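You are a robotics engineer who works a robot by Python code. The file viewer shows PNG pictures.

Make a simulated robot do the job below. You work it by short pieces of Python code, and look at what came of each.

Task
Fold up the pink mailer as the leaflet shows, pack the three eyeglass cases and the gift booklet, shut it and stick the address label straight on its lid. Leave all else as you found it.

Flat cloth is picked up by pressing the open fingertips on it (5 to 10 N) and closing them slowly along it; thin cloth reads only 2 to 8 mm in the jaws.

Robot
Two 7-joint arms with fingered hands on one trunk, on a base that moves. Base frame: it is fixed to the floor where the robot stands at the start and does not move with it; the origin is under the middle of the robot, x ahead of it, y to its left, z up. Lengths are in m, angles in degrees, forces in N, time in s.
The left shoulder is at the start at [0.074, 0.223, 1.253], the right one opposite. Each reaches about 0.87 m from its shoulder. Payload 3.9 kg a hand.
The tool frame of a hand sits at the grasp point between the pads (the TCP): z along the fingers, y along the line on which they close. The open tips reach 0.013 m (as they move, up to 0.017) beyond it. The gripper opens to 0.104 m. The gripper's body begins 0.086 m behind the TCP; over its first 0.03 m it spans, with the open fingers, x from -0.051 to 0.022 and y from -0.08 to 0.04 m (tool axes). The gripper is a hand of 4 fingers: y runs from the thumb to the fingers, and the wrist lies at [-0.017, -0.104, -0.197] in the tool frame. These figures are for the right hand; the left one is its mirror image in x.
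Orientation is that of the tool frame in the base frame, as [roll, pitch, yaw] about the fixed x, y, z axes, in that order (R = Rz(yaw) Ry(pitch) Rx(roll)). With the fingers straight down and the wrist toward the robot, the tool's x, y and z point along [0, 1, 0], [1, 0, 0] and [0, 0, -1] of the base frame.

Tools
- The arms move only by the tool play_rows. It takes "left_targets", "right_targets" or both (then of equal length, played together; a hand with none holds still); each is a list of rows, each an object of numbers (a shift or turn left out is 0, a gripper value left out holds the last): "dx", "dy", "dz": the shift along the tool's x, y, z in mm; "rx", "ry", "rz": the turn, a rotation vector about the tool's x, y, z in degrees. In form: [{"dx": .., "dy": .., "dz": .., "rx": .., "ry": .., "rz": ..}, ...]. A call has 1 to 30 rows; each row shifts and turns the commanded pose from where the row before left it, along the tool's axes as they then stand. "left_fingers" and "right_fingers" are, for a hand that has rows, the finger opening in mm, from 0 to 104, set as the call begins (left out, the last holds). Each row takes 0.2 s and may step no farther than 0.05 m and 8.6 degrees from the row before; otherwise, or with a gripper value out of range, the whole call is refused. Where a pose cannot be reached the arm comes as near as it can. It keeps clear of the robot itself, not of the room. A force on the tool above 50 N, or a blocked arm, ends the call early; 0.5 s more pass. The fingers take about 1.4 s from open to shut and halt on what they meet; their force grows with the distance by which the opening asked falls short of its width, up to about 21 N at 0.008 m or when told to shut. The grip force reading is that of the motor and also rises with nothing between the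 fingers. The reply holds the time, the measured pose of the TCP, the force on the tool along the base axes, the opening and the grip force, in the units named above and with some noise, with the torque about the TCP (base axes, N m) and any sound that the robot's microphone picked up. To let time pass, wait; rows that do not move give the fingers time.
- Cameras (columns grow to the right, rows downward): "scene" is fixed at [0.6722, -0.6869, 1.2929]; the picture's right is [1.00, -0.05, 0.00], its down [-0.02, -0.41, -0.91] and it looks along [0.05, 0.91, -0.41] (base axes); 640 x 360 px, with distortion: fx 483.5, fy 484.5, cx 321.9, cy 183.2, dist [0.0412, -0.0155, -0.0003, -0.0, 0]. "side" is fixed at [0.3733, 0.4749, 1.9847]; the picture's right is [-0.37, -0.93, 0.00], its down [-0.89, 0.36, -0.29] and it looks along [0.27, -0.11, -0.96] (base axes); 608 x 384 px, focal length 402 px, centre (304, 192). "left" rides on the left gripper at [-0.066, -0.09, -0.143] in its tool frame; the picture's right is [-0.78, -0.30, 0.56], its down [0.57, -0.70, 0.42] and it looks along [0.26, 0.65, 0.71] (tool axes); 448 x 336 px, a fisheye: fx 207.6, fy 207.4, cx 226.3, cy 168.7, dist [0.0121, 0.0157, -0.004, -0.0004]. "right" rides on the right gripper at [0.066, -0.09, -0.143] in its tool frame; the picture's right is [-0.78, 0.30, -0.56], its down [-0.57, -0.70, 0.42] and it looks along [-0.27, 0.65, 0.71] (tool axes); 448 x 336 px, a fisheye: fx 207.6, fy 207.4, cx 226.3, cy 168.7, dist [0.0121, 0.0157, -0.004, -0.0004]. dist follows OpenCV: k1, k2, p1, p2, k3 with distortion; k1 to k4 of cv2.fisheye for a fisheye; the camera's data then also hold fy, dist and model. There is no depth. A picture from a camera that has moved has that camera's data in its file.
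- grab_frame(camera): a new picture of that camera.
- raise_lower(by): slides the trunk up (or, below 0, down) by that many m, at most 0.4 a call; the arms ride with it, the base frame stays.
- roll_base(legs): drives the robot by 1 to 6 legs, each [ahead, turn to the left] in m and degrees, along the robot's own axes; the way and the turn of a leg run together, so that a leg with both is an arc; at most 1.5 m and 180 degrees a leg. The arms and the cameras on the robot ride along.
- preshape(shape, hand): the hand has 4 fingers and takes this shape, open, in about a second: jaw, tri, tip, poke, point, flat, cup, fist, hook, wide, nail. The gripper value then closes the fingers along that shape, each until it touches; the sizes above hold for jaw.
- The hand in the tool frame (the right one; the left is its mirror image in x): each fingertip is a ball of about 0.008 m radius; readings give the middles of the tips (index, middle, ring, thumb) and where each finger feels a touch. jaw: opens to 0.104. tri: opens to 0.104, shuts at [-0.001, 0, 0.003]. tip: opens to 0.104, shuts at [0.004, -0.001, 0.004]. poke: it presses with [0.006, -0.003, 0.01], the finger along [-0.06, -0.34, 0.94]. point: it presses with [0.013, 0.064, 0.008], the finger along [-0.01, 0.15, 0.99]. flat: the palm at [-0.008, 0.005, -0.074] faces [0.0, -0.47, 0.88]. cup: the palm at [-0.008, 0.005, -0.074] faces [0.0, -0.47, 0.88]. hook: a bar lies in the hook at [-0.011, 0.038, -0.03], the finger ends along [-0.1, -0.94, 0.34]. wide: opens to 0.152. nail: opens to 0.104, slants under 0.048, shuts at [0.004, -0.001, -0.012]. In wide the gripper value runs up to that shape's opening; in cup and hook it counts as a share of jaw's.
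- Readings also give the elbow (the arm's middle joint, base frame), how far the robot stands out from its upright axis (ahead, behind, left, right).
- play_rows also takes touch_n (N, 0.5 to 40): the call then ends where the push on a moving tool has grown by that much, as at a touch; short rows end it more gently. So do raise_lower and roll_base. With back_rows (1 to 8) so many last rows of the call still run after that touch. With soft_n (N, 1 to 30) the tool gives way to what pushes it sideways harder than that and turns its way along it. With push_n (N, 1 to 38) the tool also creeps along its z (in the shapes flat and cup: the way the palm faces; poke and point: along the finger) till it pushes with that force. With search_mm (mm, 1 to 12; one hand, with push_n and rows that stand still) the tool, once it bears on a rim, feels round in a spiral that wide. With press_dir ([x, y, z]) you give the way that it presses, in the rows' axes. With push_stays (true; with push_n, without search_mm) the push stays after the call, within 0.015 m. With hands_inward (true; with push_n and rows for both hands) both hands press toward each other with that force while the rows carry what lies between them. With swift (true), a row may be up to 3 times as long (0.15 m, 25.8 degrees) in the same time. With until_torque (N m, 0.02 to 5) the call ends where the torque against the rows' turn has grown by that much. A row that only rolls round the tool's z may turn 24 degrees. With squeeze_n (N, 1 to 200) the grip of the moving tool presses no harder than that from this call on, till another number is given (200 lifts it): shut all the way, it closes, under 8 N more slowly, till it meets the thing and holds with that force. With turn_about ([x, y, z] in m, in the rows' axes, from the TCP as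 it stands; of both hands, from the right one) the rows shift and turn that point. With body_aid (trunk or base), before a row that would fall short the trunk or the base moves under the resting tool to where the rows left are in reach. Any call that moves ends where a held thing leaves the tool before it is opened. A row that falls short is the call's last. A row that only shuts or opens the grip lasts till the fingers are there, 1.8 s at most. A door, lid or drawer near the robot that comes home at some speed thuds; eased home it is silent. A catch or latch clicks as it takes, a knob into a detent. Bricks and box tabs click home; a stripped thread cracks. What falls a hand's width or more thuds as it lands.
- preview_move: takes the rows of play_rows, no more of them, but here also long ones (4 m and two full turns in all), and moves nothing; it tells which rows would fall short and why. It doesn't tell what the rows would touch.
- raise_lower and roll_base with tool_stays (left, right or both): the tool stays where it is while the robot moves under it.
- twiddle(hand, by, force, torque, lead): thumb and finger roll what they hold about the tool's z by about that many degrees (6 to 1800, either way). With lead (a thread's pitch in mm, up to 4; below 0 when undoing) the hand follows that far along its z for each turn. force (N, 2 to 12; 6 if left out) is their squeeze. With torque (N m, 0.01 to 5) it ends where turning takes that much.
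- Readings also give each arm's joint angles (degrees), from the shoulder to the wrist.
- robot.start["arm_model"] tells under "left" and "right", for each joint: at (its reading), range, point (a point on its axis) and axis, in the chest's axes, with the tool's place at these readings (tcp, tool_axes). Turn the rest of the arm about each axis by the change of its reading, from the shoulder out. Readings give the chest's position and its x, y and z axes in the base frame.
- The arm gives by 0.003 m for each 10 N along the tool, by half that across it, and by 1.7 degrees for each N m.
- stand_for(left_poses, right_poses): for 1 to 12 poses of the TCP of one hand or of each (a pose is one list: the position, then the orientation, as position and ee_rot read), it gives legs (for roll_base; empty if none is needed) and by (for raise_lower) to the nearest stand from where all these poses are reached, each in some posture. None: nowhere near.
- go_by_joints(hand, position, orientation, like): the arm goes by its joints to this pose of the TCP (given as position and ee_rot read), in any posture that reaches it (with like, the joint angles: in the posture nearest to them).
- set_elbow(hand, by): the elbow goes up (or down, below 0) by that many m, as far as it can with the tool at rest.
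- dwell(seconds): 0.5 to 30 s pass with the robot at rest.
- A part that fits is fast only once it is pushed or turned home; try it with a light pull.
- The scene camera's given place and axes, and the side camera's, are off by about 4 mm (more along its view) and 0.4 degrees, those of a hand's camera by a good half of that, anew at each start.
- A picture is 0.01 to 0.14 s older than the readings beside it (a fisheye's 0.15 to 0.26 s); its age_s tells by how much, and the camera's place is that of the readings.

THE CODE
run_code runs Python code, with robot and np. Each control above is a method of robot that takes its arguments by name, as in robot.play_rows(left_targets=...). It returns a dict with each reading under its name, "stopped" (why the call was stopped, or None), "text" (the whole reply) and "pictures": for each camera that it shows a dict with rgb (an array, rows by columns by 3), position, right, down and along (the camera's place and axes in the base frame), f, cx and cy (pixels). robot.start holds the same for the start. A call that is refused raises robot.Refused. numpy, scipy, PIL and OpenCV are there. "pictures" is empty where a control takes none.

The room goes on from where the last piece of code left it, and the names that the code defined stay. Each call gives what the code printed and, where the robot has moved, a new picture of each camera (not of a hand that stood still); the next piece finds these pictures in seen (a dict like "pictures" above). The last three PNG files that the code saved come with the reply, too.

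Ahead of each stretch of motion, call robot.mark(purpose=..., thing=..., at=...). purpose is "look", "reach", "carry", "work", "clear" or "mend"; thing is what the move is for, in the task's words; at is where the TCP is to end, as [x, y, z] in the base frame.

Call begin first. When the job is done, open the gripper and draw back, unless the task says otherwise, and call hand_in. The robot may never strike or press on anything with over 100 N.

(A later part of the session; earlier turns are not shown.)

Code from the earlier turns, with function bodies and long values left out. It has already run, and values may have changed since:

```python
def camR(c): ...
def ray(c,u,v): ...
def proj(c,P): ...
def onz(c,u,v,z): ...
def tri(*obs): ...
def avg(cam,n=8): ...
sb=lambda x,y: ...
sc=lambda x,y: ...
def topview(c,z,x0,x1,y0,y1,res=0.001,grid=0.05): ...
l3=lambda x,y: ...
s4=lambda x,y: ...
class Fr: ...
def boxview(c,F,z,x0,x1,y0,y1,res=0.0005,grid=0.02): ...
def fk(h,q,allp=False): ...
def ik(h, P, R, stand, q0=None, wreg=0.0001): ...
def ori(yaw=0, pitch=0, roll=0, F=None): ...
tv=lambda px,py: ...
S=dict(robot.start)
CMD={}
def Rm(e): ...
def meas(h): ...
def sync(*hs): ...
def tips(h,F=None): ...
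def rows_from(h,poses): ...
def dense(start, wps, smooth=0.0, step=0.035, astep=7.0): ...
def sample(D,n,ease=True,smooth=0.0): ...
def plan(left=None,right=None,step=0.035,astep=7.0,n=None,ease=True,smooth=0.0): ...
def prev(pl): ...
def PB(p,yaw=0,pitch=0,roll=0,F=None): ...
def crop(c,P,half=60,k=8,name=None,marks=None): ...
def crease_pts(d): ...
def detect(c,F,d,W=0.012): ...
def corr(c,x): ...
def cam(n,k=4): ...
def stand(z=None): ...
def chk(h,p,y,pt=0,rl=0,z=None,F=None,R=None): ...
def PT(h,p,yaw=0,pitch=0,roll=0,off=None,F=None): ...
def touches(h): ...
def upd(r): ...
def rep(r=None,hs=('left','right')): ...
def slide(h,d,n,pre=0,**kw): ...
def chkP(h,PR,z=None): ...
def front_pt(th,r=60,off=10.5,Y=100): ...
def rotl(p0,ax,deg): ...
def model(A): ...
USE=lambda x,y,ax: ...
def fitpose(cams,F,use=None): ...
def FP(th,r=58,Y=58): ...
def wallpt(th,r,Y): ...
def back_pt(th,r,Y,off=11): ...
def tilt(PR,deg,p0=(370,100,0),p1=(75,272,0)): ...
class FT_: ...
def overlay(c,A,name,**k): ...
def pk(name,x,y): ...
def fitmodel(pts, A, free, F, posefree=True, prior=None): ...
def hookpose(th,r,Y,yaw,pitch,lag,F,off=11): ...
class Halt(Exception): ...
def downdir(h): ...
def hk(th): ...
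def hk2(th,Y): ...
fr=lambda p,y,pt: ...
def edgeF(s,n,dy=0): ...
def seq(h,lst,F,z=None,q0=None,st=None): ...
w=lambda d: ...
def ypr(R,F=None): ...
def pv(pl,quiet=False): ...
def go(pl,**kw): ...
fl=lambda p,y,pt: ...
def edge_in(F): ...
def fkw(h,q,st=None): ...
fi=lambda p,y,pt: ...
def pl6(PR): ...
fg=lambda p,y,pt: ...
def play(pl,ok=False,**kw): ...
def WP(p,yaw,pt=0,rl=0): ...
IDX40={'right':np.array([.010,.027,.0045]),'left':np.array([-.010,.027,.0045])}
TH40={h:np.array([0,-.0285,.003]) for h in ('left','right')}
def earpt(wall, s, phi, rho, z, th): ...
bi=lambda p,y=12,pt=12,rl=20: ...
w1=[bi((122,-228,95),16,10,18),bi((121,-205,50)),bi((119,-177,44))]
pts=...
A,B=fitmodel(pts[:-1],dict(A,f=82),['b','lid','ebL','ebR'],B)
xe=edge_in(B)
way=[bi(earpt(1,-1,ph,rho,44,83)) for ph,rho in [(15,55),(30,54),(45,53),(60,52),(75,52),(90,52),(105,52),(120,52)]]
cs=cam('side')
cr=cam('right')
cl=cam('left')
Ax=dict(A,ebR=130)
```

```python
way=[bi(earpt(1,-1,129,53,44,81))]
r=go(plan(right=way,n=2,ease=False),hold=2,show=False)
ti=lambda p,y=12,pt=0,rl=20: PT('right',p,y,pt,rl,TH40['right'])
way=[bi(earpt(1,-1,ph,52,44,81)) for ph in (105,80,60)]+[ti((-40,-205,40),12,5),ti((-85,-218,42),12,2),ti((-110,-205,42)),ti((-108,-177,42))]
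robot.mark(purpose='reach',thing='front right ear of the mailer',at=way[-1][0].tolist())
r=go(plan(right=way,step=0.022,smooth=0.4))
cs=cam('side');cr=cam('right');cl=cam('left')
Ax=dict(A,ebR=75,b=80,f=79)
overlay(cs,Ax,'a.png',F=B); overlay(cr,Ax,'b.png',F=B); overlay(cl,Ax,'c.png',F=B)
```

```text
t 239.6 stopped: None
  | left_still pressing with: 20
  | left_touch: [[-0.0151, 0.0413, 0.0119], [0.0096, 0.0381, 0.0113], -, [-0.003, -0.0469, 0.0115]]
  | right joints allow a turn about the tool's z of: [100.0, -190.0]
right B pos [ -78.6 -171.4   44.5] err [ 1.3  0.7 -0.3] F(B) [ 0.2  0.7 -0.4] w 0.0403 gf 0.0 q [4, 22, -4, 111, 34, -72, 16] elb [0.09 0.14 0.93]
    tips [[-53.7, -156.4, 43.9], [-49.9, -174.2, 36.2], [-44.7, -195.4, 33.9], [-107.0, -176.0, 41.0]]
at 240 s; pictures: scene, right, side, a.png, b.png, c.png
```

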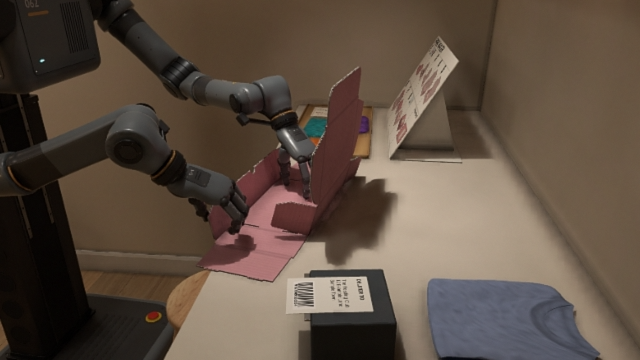

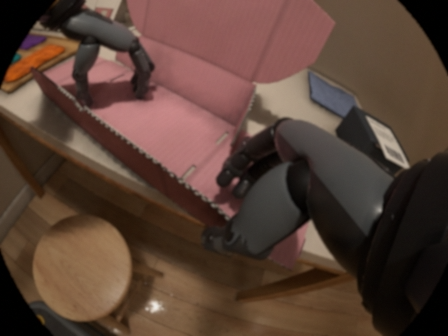

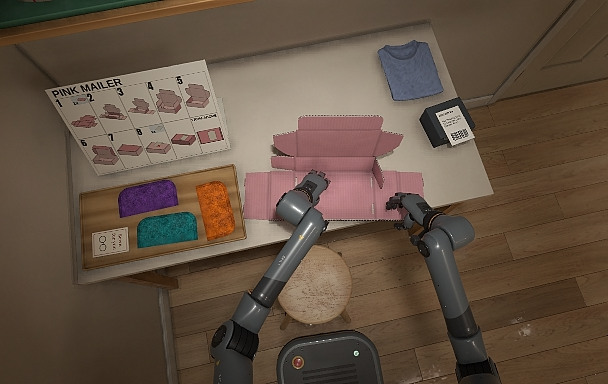

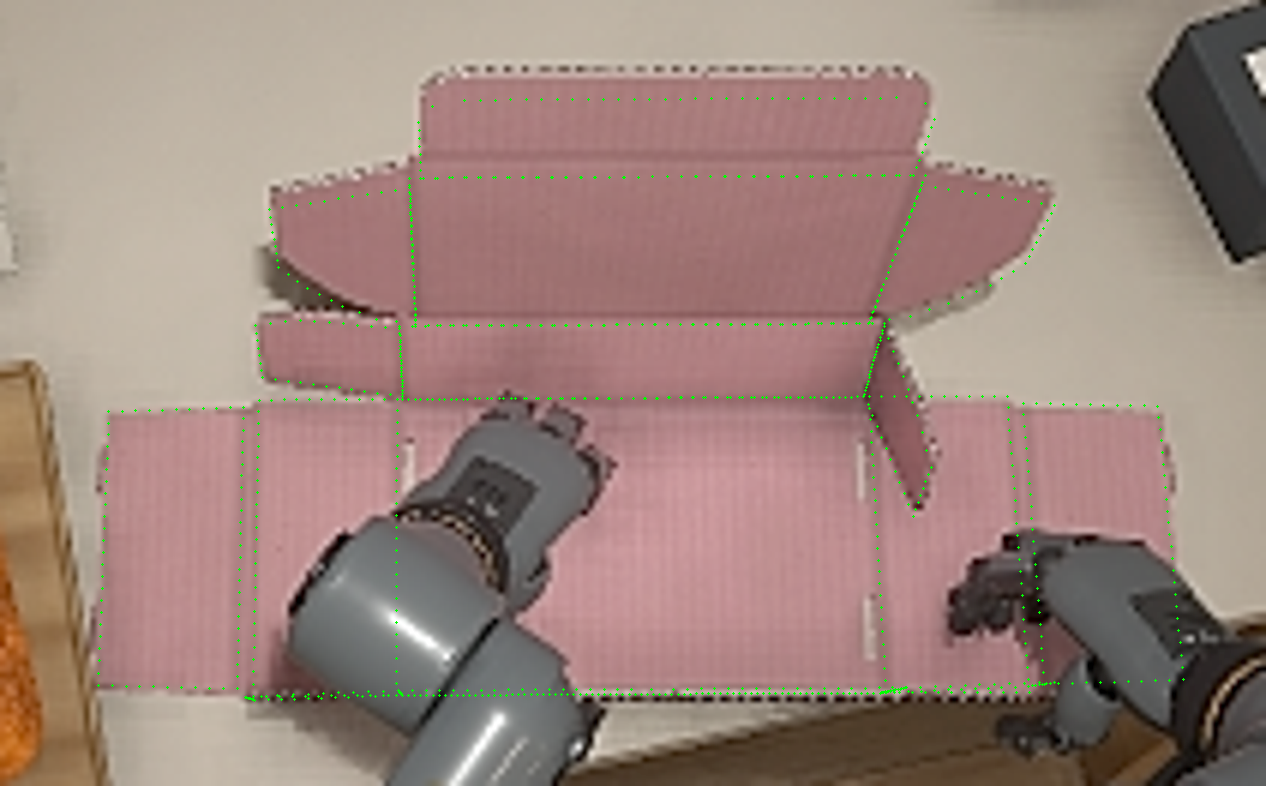

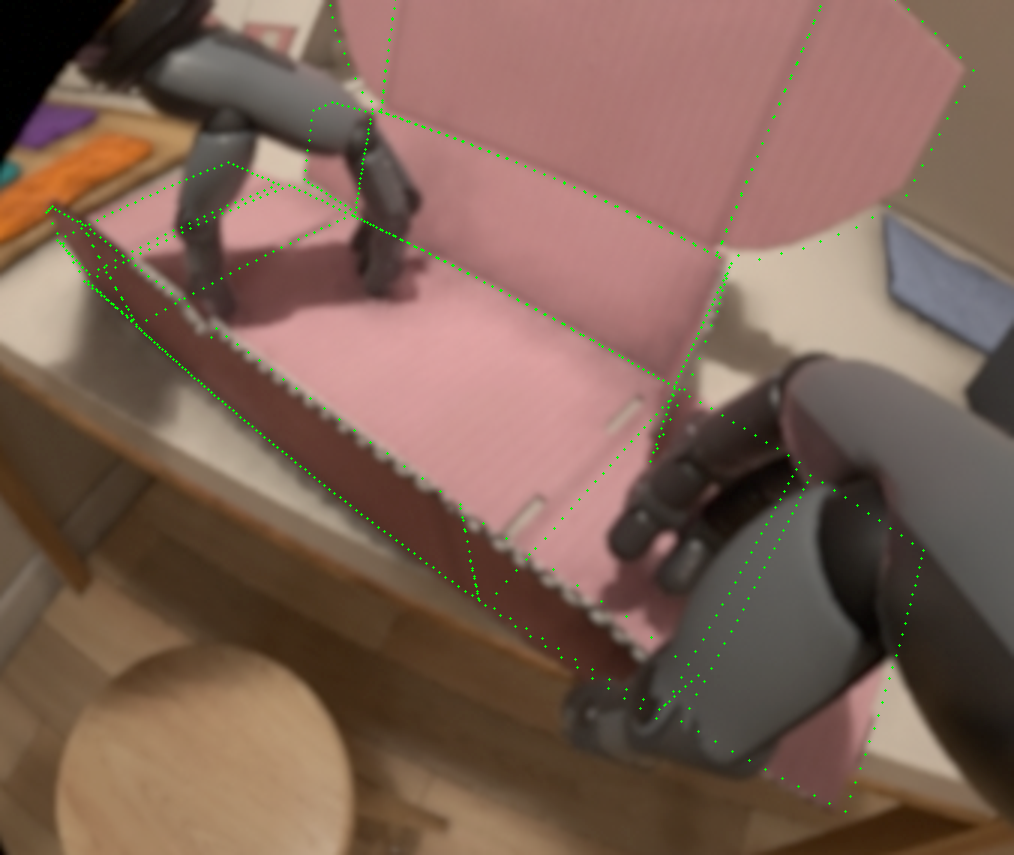

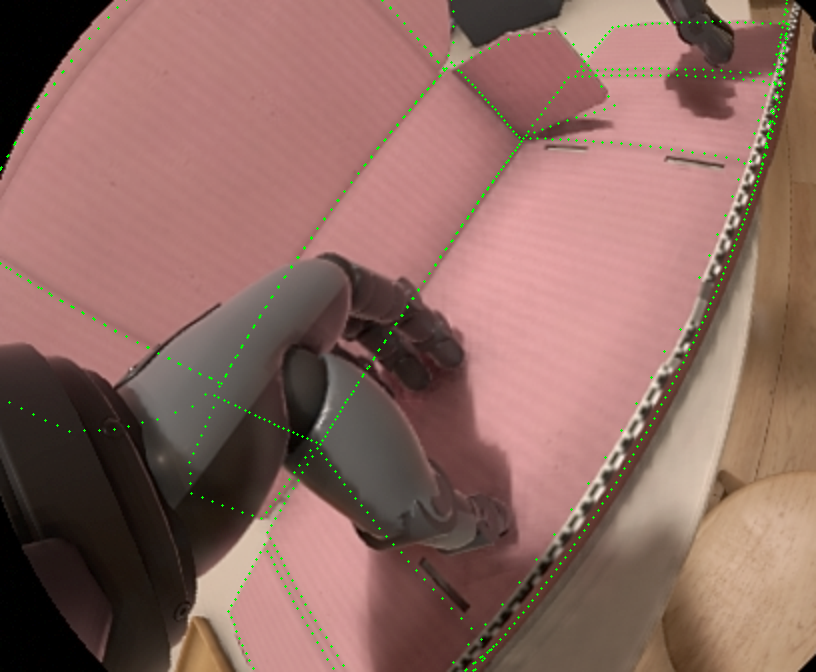

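```python
way=[ti(earpt(-1,-1,ph,rho,42,80),12,pt) for ph,rho,pt in [(0,56,0),(15,55,0),(30,54,0),(45,53,0),(60,52,-2),(75,52,-4),(90,52,-5),(105,52,-5),(117,52,-5),(127,53,-5)]]
robot.mark(purpose='work',thing='front right ear of the mailer',at=way[-1][0].tolist())
r=go(plan(right=way,step=0.014,ease=False),hold=2)
cs=cam('side');cr=cam('right');cl=cam('left')
Ax=dict(A,ebR=76,b=77,f=78,efR=135)
overlay(cs,Ax,'a.png',F=B); overlay(cr,Ax,'b.png',F=B); overlay(cl,Ax,'c.png',F=B)
```

```text
t 242.4 stopped: None
  | left_mean force: [0.27, -0.32, 20.1]
  | left_still pressing with: 20
  | left_touch: [[-0.0154, 0.0406, 0.0113], [0.0097, 0.0375, 0.0128], -, [-0.0038, -0.0464, 0.0132]]
  | right_mean force: [-0.05, -0.87, 0.42]
  | right_touch: [-, [-0.0079, 0.0461, -0.0015], -, [0.0035, -0.0273, 0.0131]]
  | right joints allow a turn about the tool's z of: [120.0, -90.0]
right B pos [-14.4 -81.8  41.3] err [ 1.6  0.5 -1.2] F(B) [1.2 0.3 0.3] w 0.0364 gf 1.5 q [23, 17, -12, 92, 31, -72, 22] elb [0.18 0.15 0.95]
    tips [[10.6, -65.2, 38.3], [11.9, -84.2, 31.6], [19.4, -104.7, 28.4], [-37.4, -87.0, 39.9]]
    touch(B) right [None, [32.1, -78.4, 36.5], None, [-43.5, -80.9, 32.3]]
at 242 s; pictures: scene, right, side, a.png, b.png, c.png
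```

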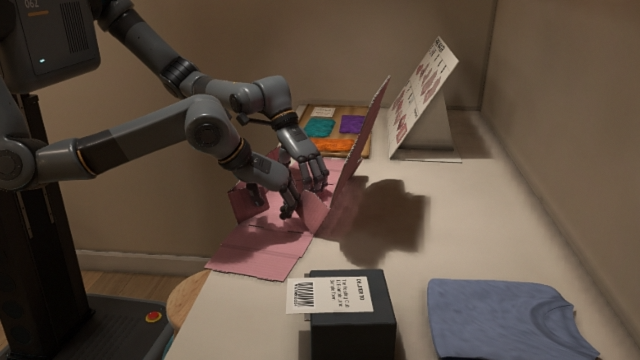

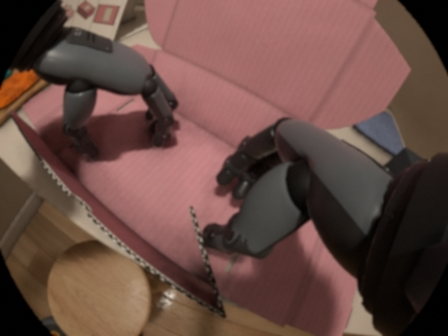

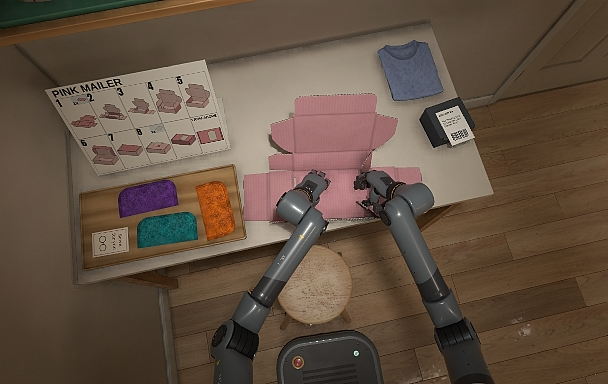

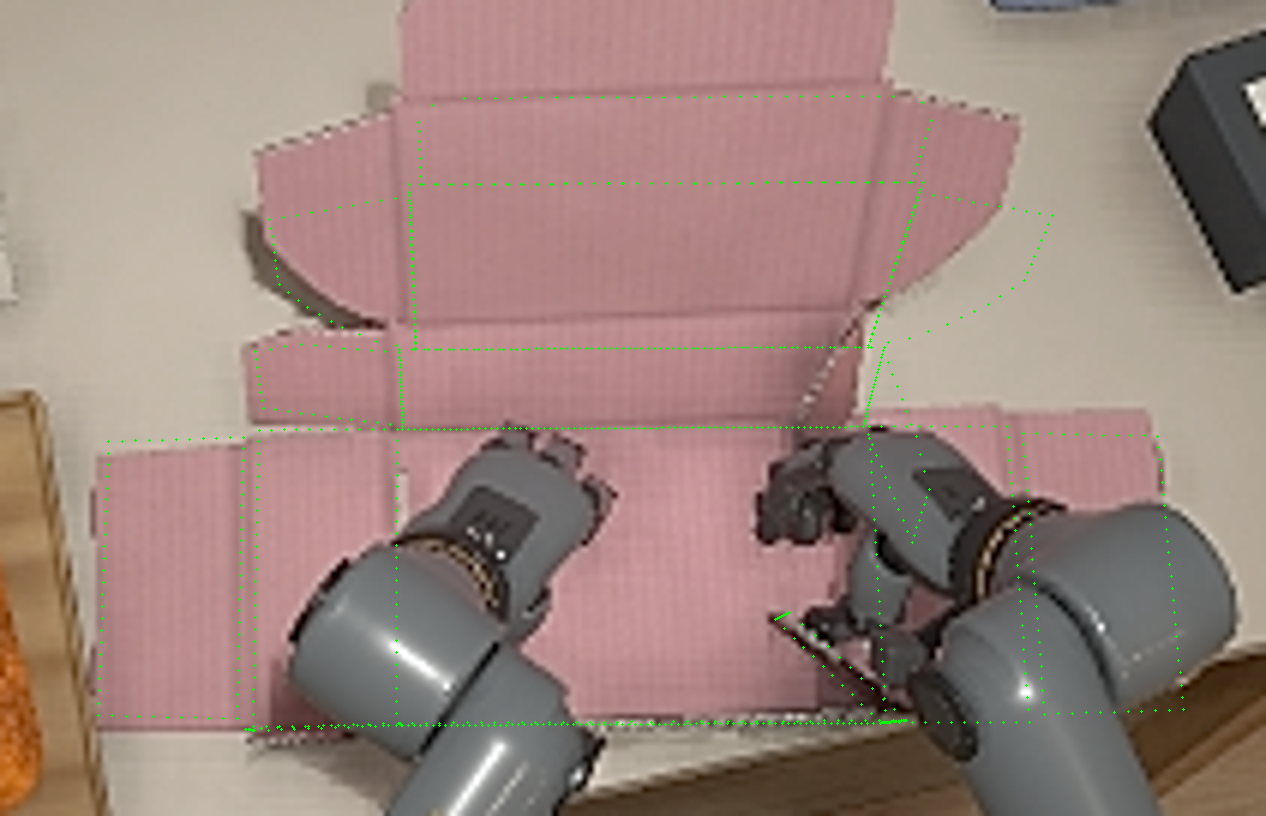

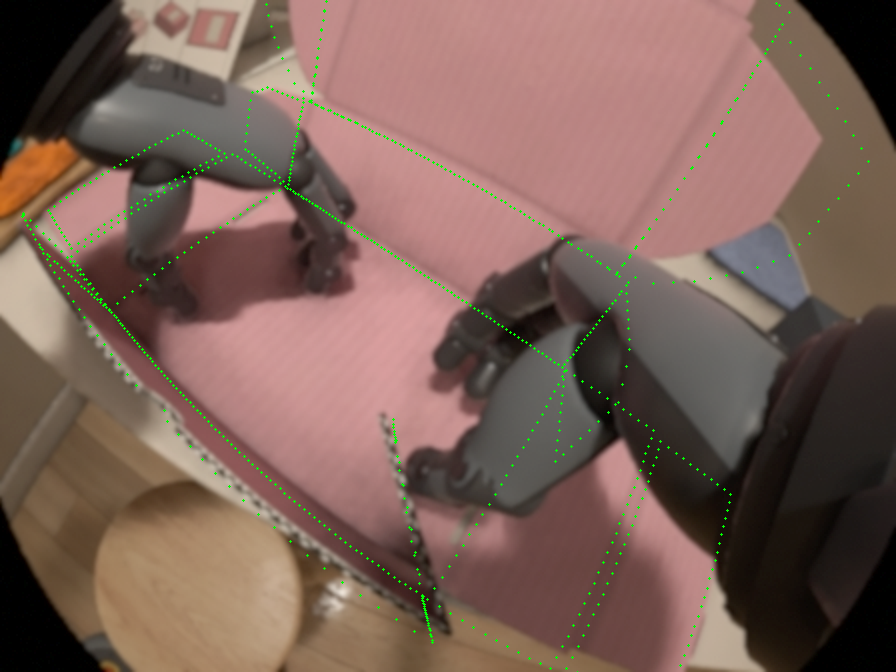

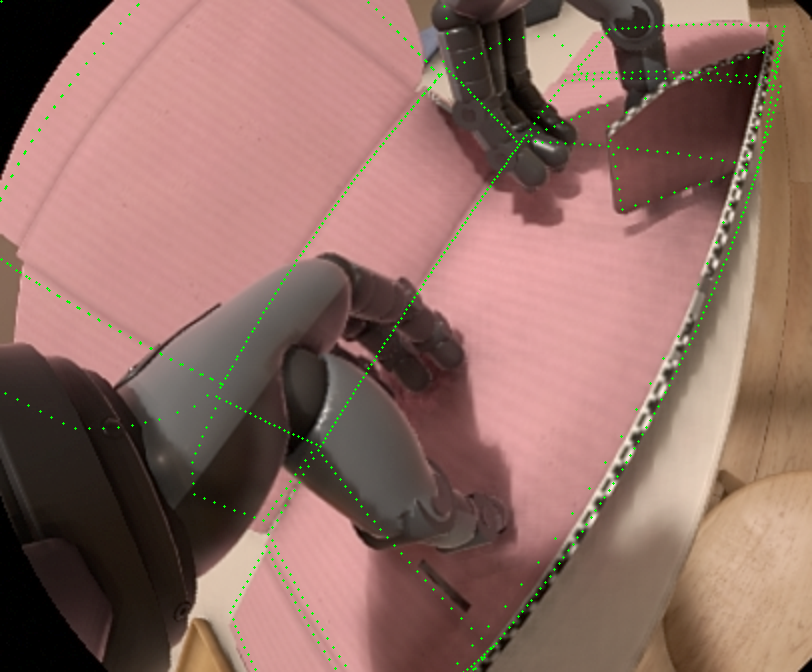

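```python
way=[ti((-38,-105,52),12,-3),ti((-38,-122,75),12,0),ti((-40,-140,105),15,0,15)]
robot.mark(purpose='clear',thing='right ears of the mailer',at=way[-1][0].tolist())
r=go(plan(right=way,step=0.015),hold=3,ok=True)
cs=cam('side');cr=cam('right');cl=cam('left')
Ax=dict(A,ebR=76,b=72,f=76,efR=76)
overlay(cs,Ax,'a.png',F=B); overlay(cr,Ax,'b.png',F=B); overlay(cl,Ax,'c.png',F=B)
```

```text
t 244.5 stopped: None
  | left_mean force: [0.26, 0.16, 19.63]
  | left_still pressing with: 20
  | left_touch: [[-0.0147, 0.0415, 0.012], [0.0097, 0.0379, 0.0117], -, [-0.0028, -0.0463, 0.0117]]
  | right_mean force: [-0.34, 0.09, 0.0]
  | right joints allow a turn about the tool's z of: [150.0, -110.0]
right B pos [ -10.1 -134.2  106.5] err [ 2.2 -0.9 -1.4] F(B) [-0.  -1.3 -0.8] w 0.0384 gf 0.0 q [22, 23, -8, 101, 33, -78, 19] elb [0.18 0.13 0.96]
    tips [[14.9, -117.9, 105.0], [18.5, -136.5, 99.8], [25.0, -157.3, 98.6], [-38.2, -141.4, 103.1]]
at 245 s; pictures: scene, right, side, a.png, b.png, c.png
```

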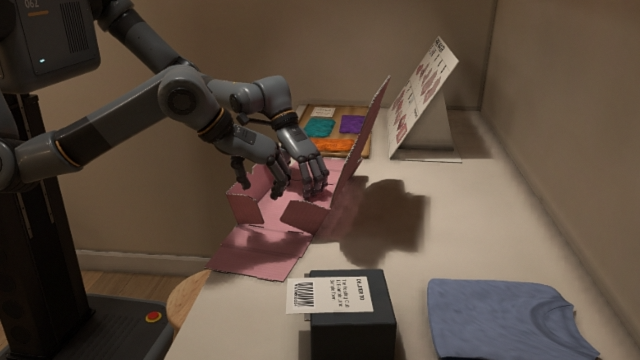

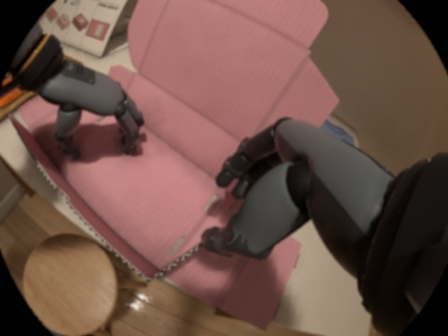

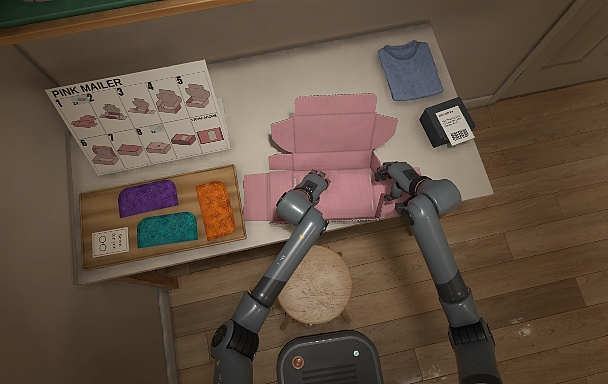

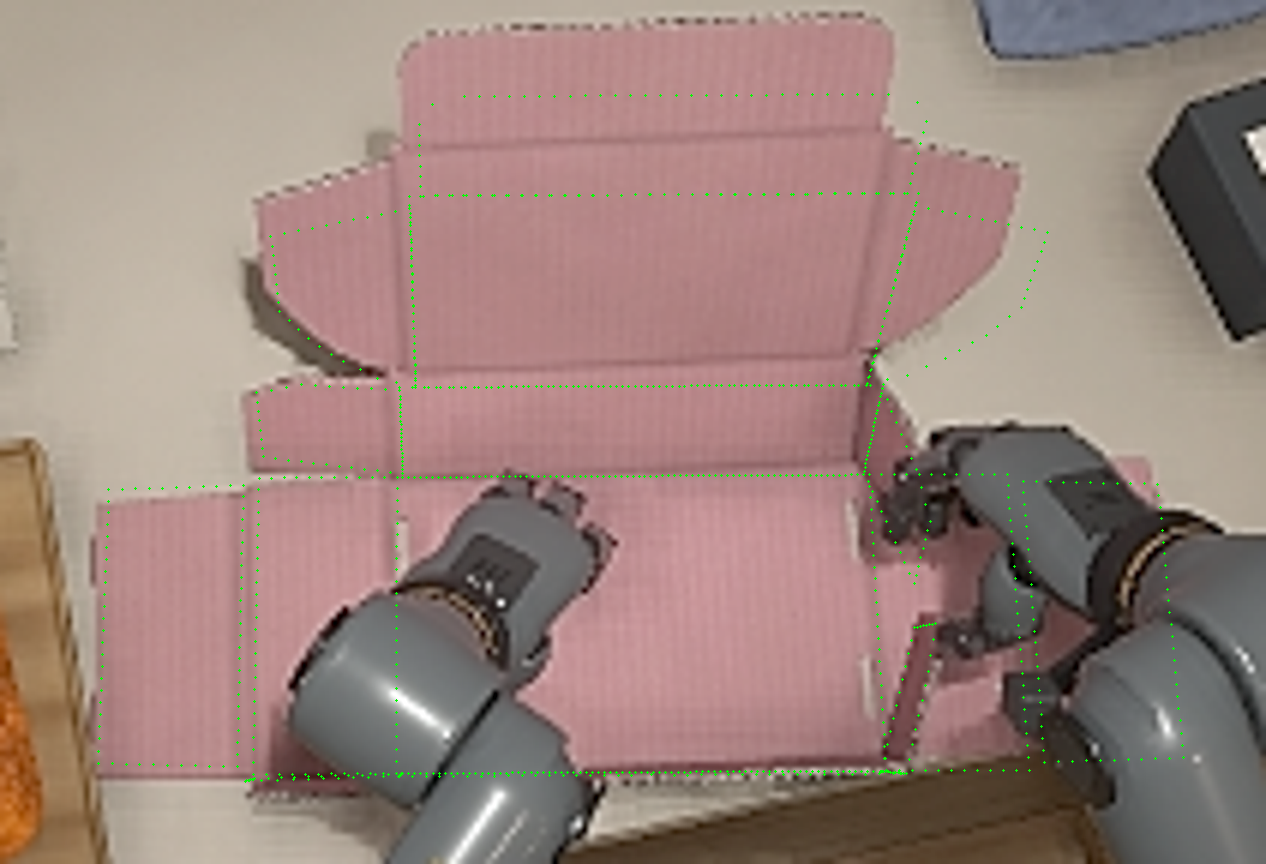

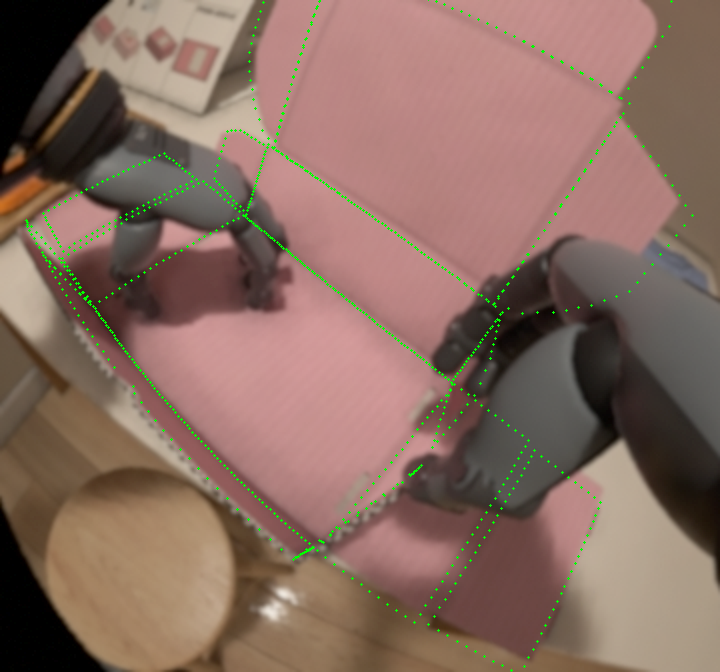

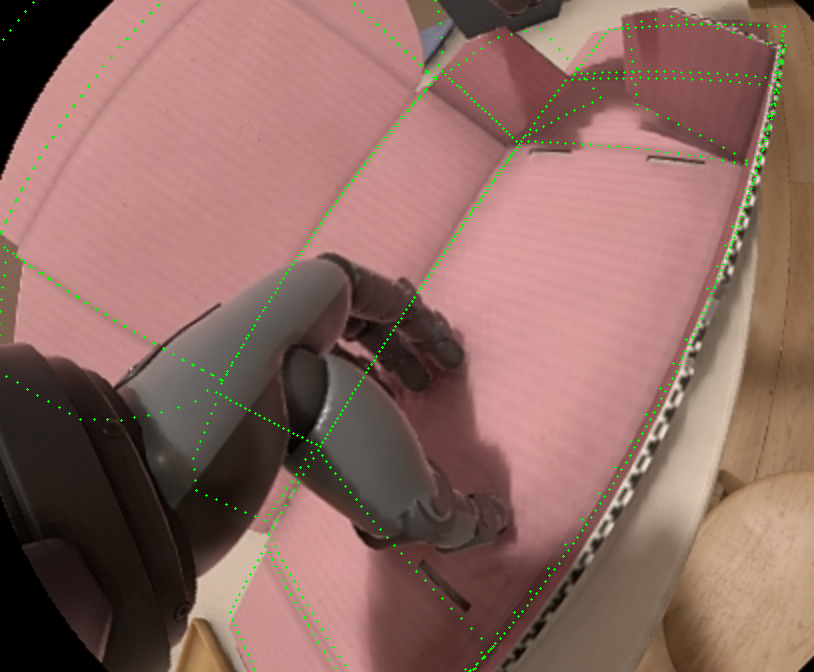

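```python
cc_=cam('scene'); overlay(cc_,Ax,'d.png',F=B)
pts=[('iL',2,pk('a.png',98,505)),('iL',3,pk('a.png',94,776)),('iR',2,pk('a.png',1146,458)),
     ('dR',5,pk('a.png',1021,168)),('dL',5,pk('a.png',256,203)),('lid',2,pk('a.png',392,154)),('lid',3,pk('a.png',888,131)),('b',2,pk('a.png',386,373)),('b',3,pk('a.png',868,355)),
     ('ebL',1,pk('a.png',249,468)),('ebL',2,pk('a.png',243,395)),('floor',1,pk('a.png',856,464)),('efL',2,pk('a.png',250,797)),('f',6,pk('a.png',900,765)),('efR',2,pk('a.png',937,620)),
     ('dR',5,pk('b.png',680,203)),('iR',3,pk('b.png',527,660)),('iR',2,pk('b.png',603,485)),
     ('ebR',2,pk('c.png',506,27)),('ebR',1,pk('c.png',568,73)),('floor',1,pk('c.png',507,148)),('efR',2,pk('c.png',621,17)),('efR',1,pk('c.png',627,99)),('f',6,pk('c.png',781,50))]
A,B=fitmodel(pts,dict(Ax,b=62),['b','lid','ebL','ebR','f','efR'],B)
xe=edge_in(B); print([ (Y,round(xe(Y))) for Y in (-273,-195,-123,0,123,273)])
M=model(A); print(M['ebR'].round(),M['efR'].round())
E=np.array([B.w(np.array([xe(Y),Y,0])/1000) for Y in range(-400,150,25)])
overlay(cs,A,'a.png',F=B,marks=E); overlay(cr,A,'b.png',F=B,marks=E); overlay(cc_,A,'c.png',F=B,marks=E)
print((tips('right',B)*1000).round())
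```

```text
pose [  0.669    0.2648 -19.4738] {'f': 71.7, 'b': 60.4, 'lid': 13.4, 'ebL': -6.0, 'ebR': 63.5, 'efL': -1.6, 'efR': 73.9} res [0.  0.6 0.4 0.1 0.2 0.7 0.2 1.  0.1 0.3 0.2 0.4 0.5 0.5 0.  0.6 0.6 0.6
 0.2 0.4 0.1 0.4 0.2 0.3 0.7 0.  1.1 0.9 0.  0.4 2.2 1.5 0.2 1.2 1.3 0.6
 0.6 3.3 3.  0.7 1.4 0.5 0.4 0.2 0.7 0.4 0.2 1. ]
[(-273, -59), (-195, -73), (-123, -87), (0, -110), (123, -133), (273, -161)]
[[  80. -120.    4.]
 [  23. -153.   37.]
 [  49. -153.   82.]
 [  73. -142.   81.]
 [ 114. -120.   62.]] [[ -80. -120.    4.]
 [ -12. -140.   27.]
 [ -29. -140.   76.]
 [ -54. -134.   79.]
 [-101. -120.   68.]]
[[   8. -121.  105.]
 [  11. -140.  100.]
 [  17. -161.   99.]
 [ -46. -143.  103.]]
at 245 s; pictures: a.png, b.png, c.png
```

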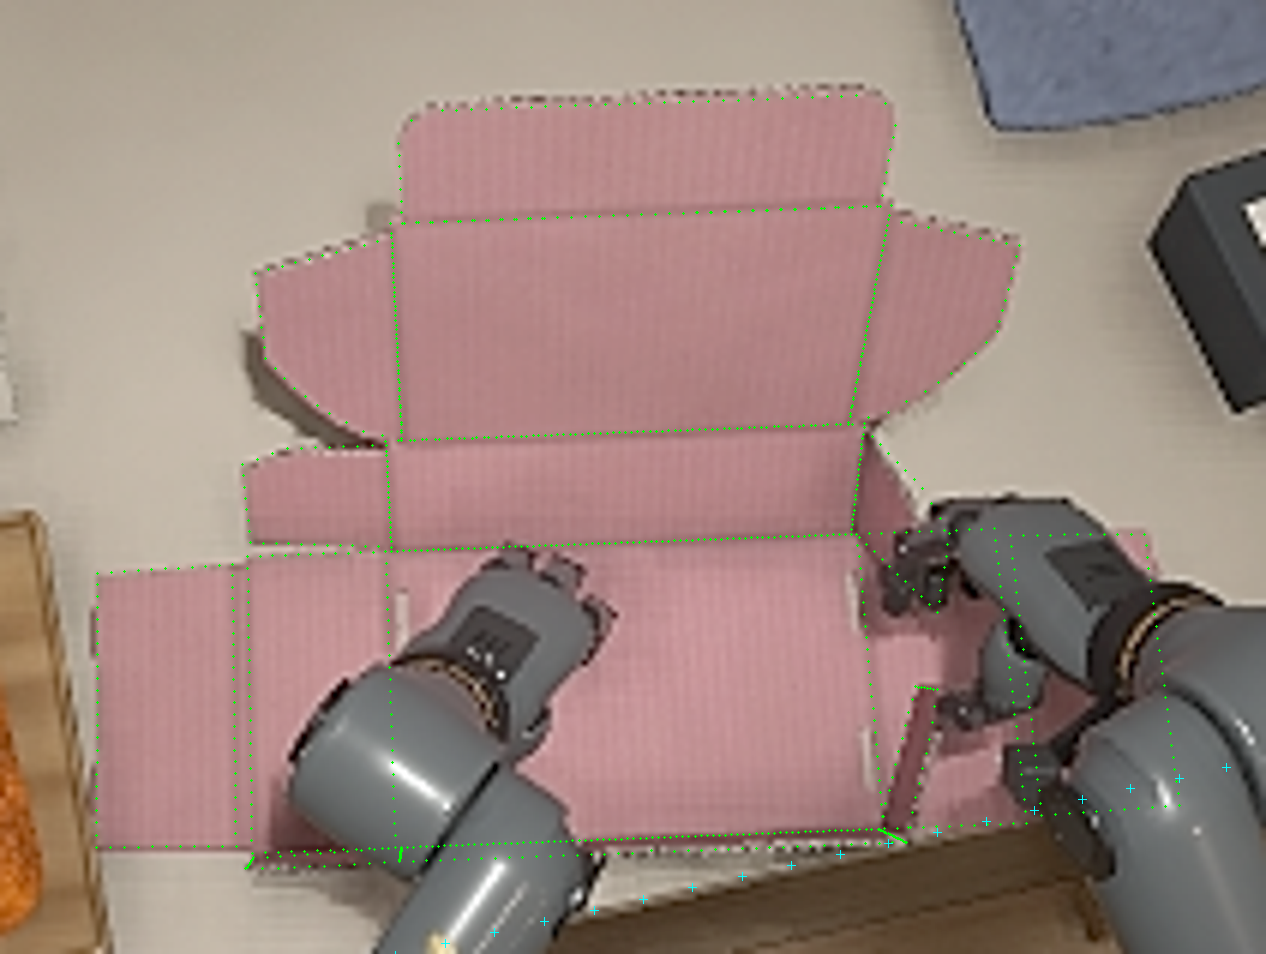

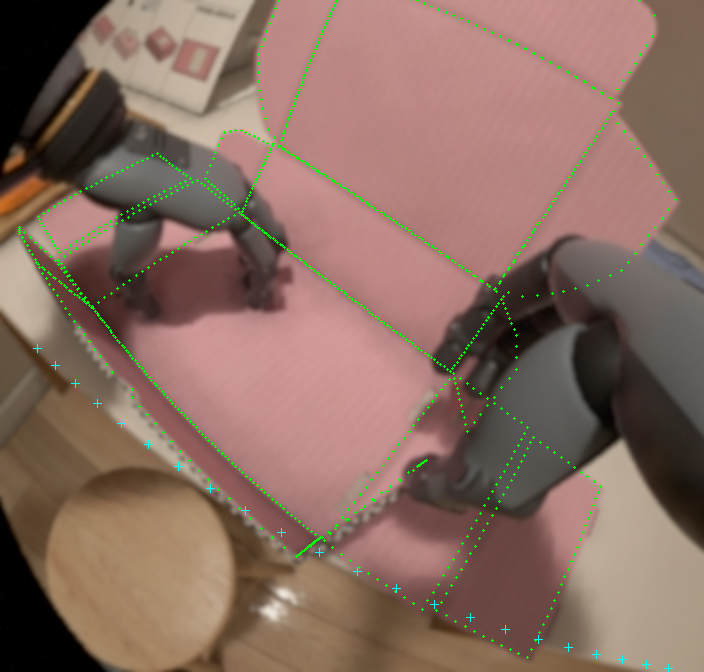

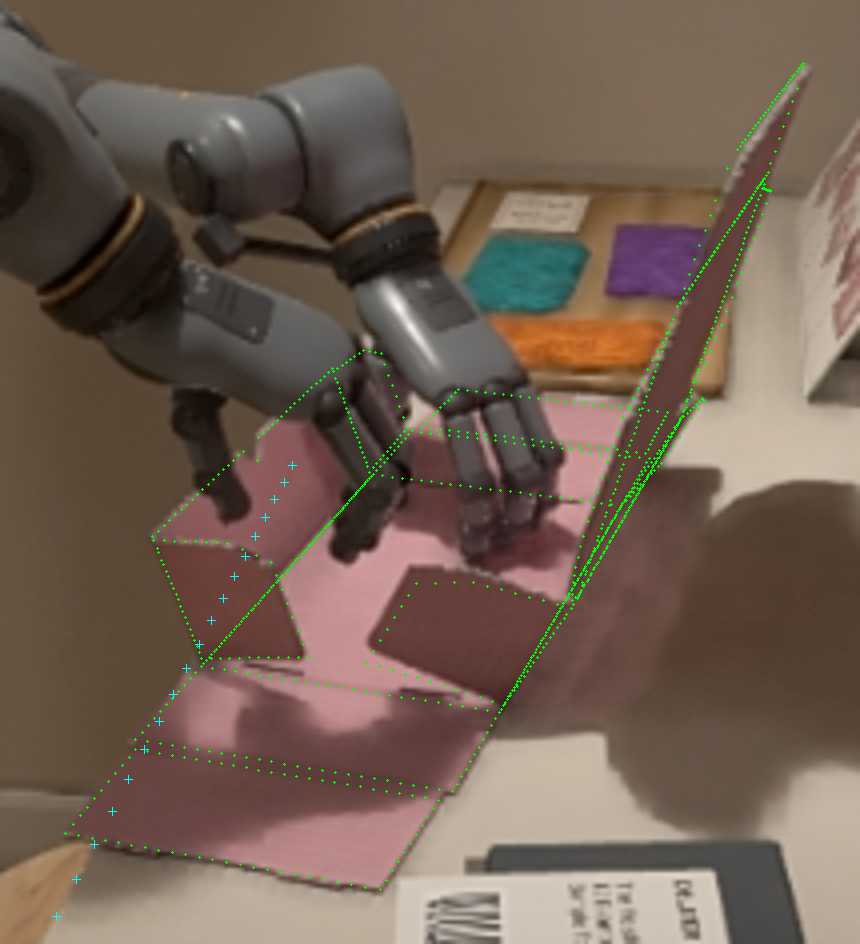

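```python
A['ebR']=73
YW,RL=62,-5
w1=[PB((30,-140,120),40,0,5),PB((60,-138,108),YW,0,RL),PB((60,-138,97),YW,0,RL)]
w2=[PB((52,-138,90),YW,0,RL),PB((37,-138,82),YW,0,RL),PB((21,-138,73),YW,0,RL)]
if pv(plan(right=w1+w2,step=0.02)):
    robot.mark(purpose='mend',thing='back wall of the mailer (by its ear)',at=w2[-1][0].tolist())
    r=go(plan(right=w1,smooth=0.5,step=0.025),rf=0)
    r=go(plan(right=w2,step=0.01,ease=False),hold=2)
    cs=cam('side');cr=cam('right');cc_=cam('scene')
    Ax=dict(A,b=88)
    overlay(cs,Ax,'a.png',F=B); overlay(cr,Ax,'b.png',F=B); overlay(cc_,Ax,'c.png',F=B)
```

```text
12 rows; every row is in reach
t 246.8 stopped: None
  | left_still pressing with: 20
  | left_touch: [[-0.0147, 0.0407, 0.012], [0.0093, 0.0375, 0.0124], -, [-0.002, -0.0454, 0.0116]]
  | right joints allow a turn about the tool's z of: [150.0, -30.0]
right B pos [  60.9 -138.9   95.3] err [ 0.9 -0.9 -1.7] F(B) [-0.2  0.3  0.4] w 0.0 gf 21.4 q [45, 29, -16, 69, 58, -74, -41] elb [0.26 0.1  1.04]
    tips [[56.8, -132.2, 90.4], [72.2, -142.0, 92.3], [89.2, -149.5, 96.9], [60.5, -141.8, 93.6]]
t 248.9 stopped: None
  | left_mean force: [0.97, -0.19, 19.22]
  | left_still pressing with: 20
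  | left_touch: [[-0.0143, 0.0419, 0.0124], [0.0105, 0.0387, 0.012], -, [-0.0025, -0.0458, 0.012]]
  | right_mean force: [-2.05, 0.69, 5.71]
  | right_touch: [-, -, [-0.0414, 0.0313, -0.0798], -]
  | right joints allow a turn about the tool's z of: [170.0, -50.0]
right B pos [  21.5 -137.    76.6] err [0.5 1.  3.6] F(B) [-2.3 -0.5  5.5] w 0.0 gf 21.0 q [36, 30, -16, 81, 56, -74, -37] elb [0.22 0.1  1.01]
    tips [[17.4, -130.3, 71.6], [31.8, -141.6, 75.7], [49.8, -147.9, 79.6], [21.0, -140.0, 74.9]]
    touch(B) right [None, None, [66.0, -125.5, 159.9], None]
at 250 s; pictures: scene, right, side, a.png, b.png, c.png
```

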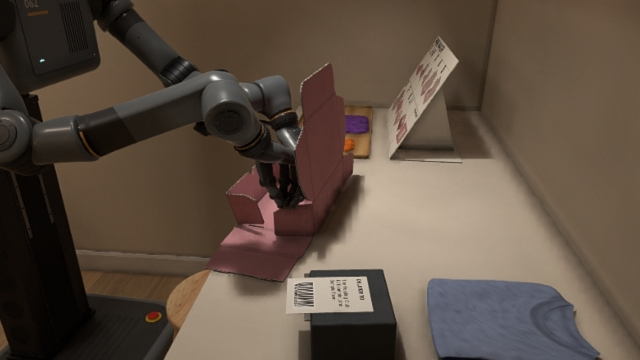

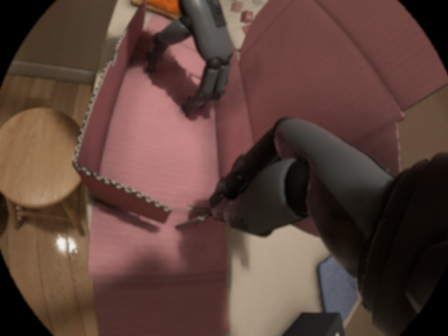

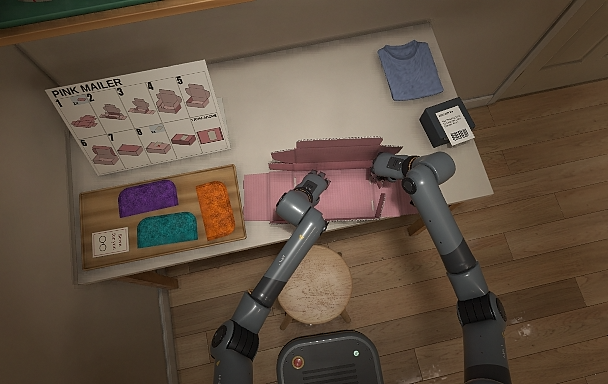

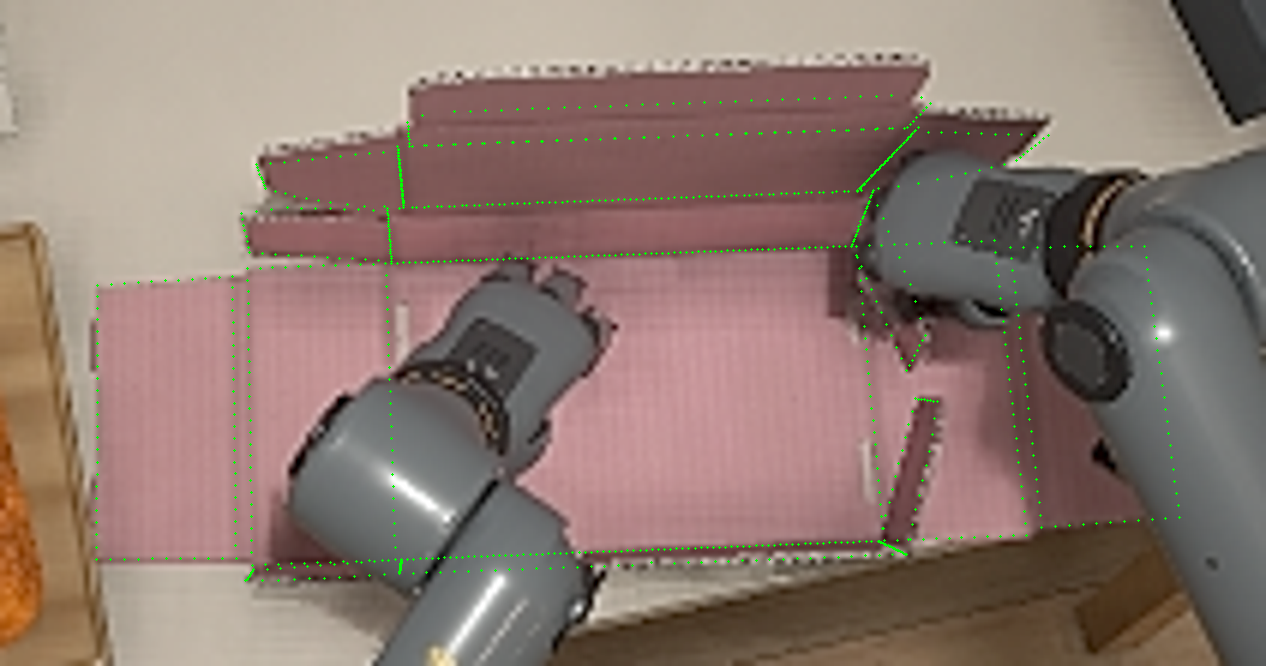

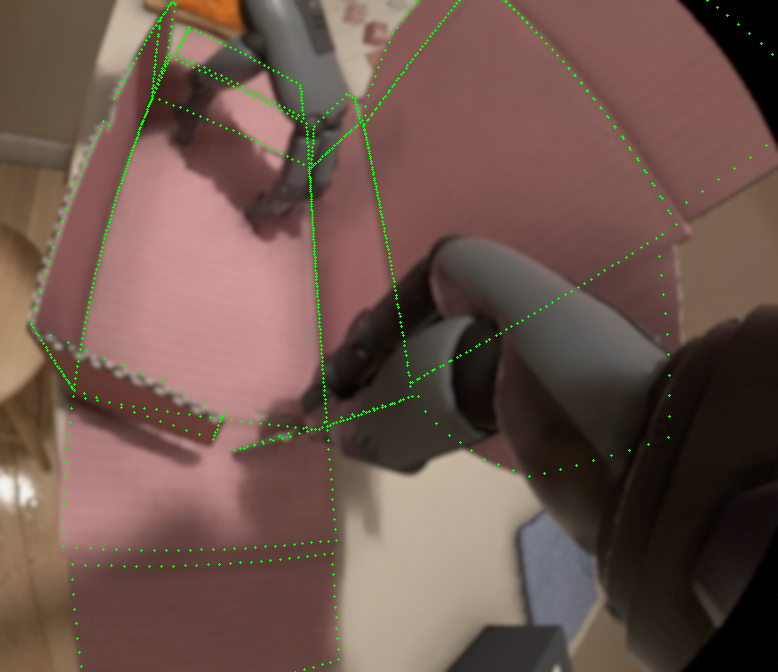

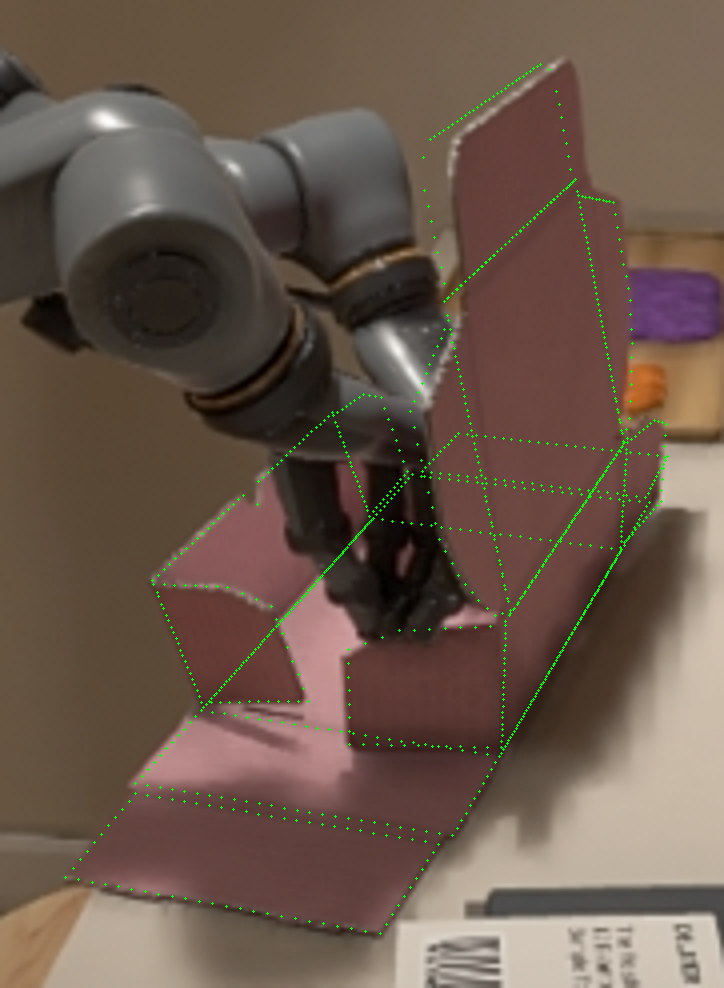

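```python
w1=[PB((14,-138,96),YW,0,RL),PB((-25,-138,103),YW,0,0),PB((-50,-138,94),YW,0,0)]
w2=[PB((-46,-138,87),YW,0,0),PB((-36,-138,80),YW,0,0),PB((-25,-138,73),YW,0,0)]
robot.mark(purpose='mend',thing='front wall of the mailer (by its ear)',at=w2[-1][0].tolist())
r=go(plan(right=w1,smooth=0.5,step=0.025),show=False)
r=go(plan(right=w2,step=0.009,ease=False),hold=2)
cs=cam('side');cr=cam('right');cc_=cam('scene')
Ax=dict(A,b=80,f=89,lid=8)
overlay(cs,Ax,'a.png',F=B); overlay(cr,Ax,'b.png',F=B); overlay(cc_,Ax,'c.png',F=B)
```

```text
t 253.5 stopped: None
  | left_mean force: [0.43, -0.58, 19.99]
  | left_still pressing with: 20
  | left_touch: [[-0.0153, 0.0412, 0.0114], [0.0095, 0.0382, 0.0119], -, [-0.0034, -0.046, 0.0113]]
  | right_mean force: [1.56, -0.43, 3.29]
  | right joints allow a turn about the tool's z of: [200.0, -80.0]
right B pos [ -23.7 -137.7   74.1] err [1.3 0.3 1.1] F(B) [0.9 0.4 3.7] w 0.0 gf 21.3 q [29, 31, -14, 90, 59, -79, -33] elb [0.19 0.09 1.  ]
    tips [[-28.9, -132.4, 70.6], [-12.3, -139.6, 70.1], [1.8, -151.3, 74.4], [-24.0, -138.3, 73.4]]
at 254 s; pictures: scene, right, side, a.png, b.png, c.png
```

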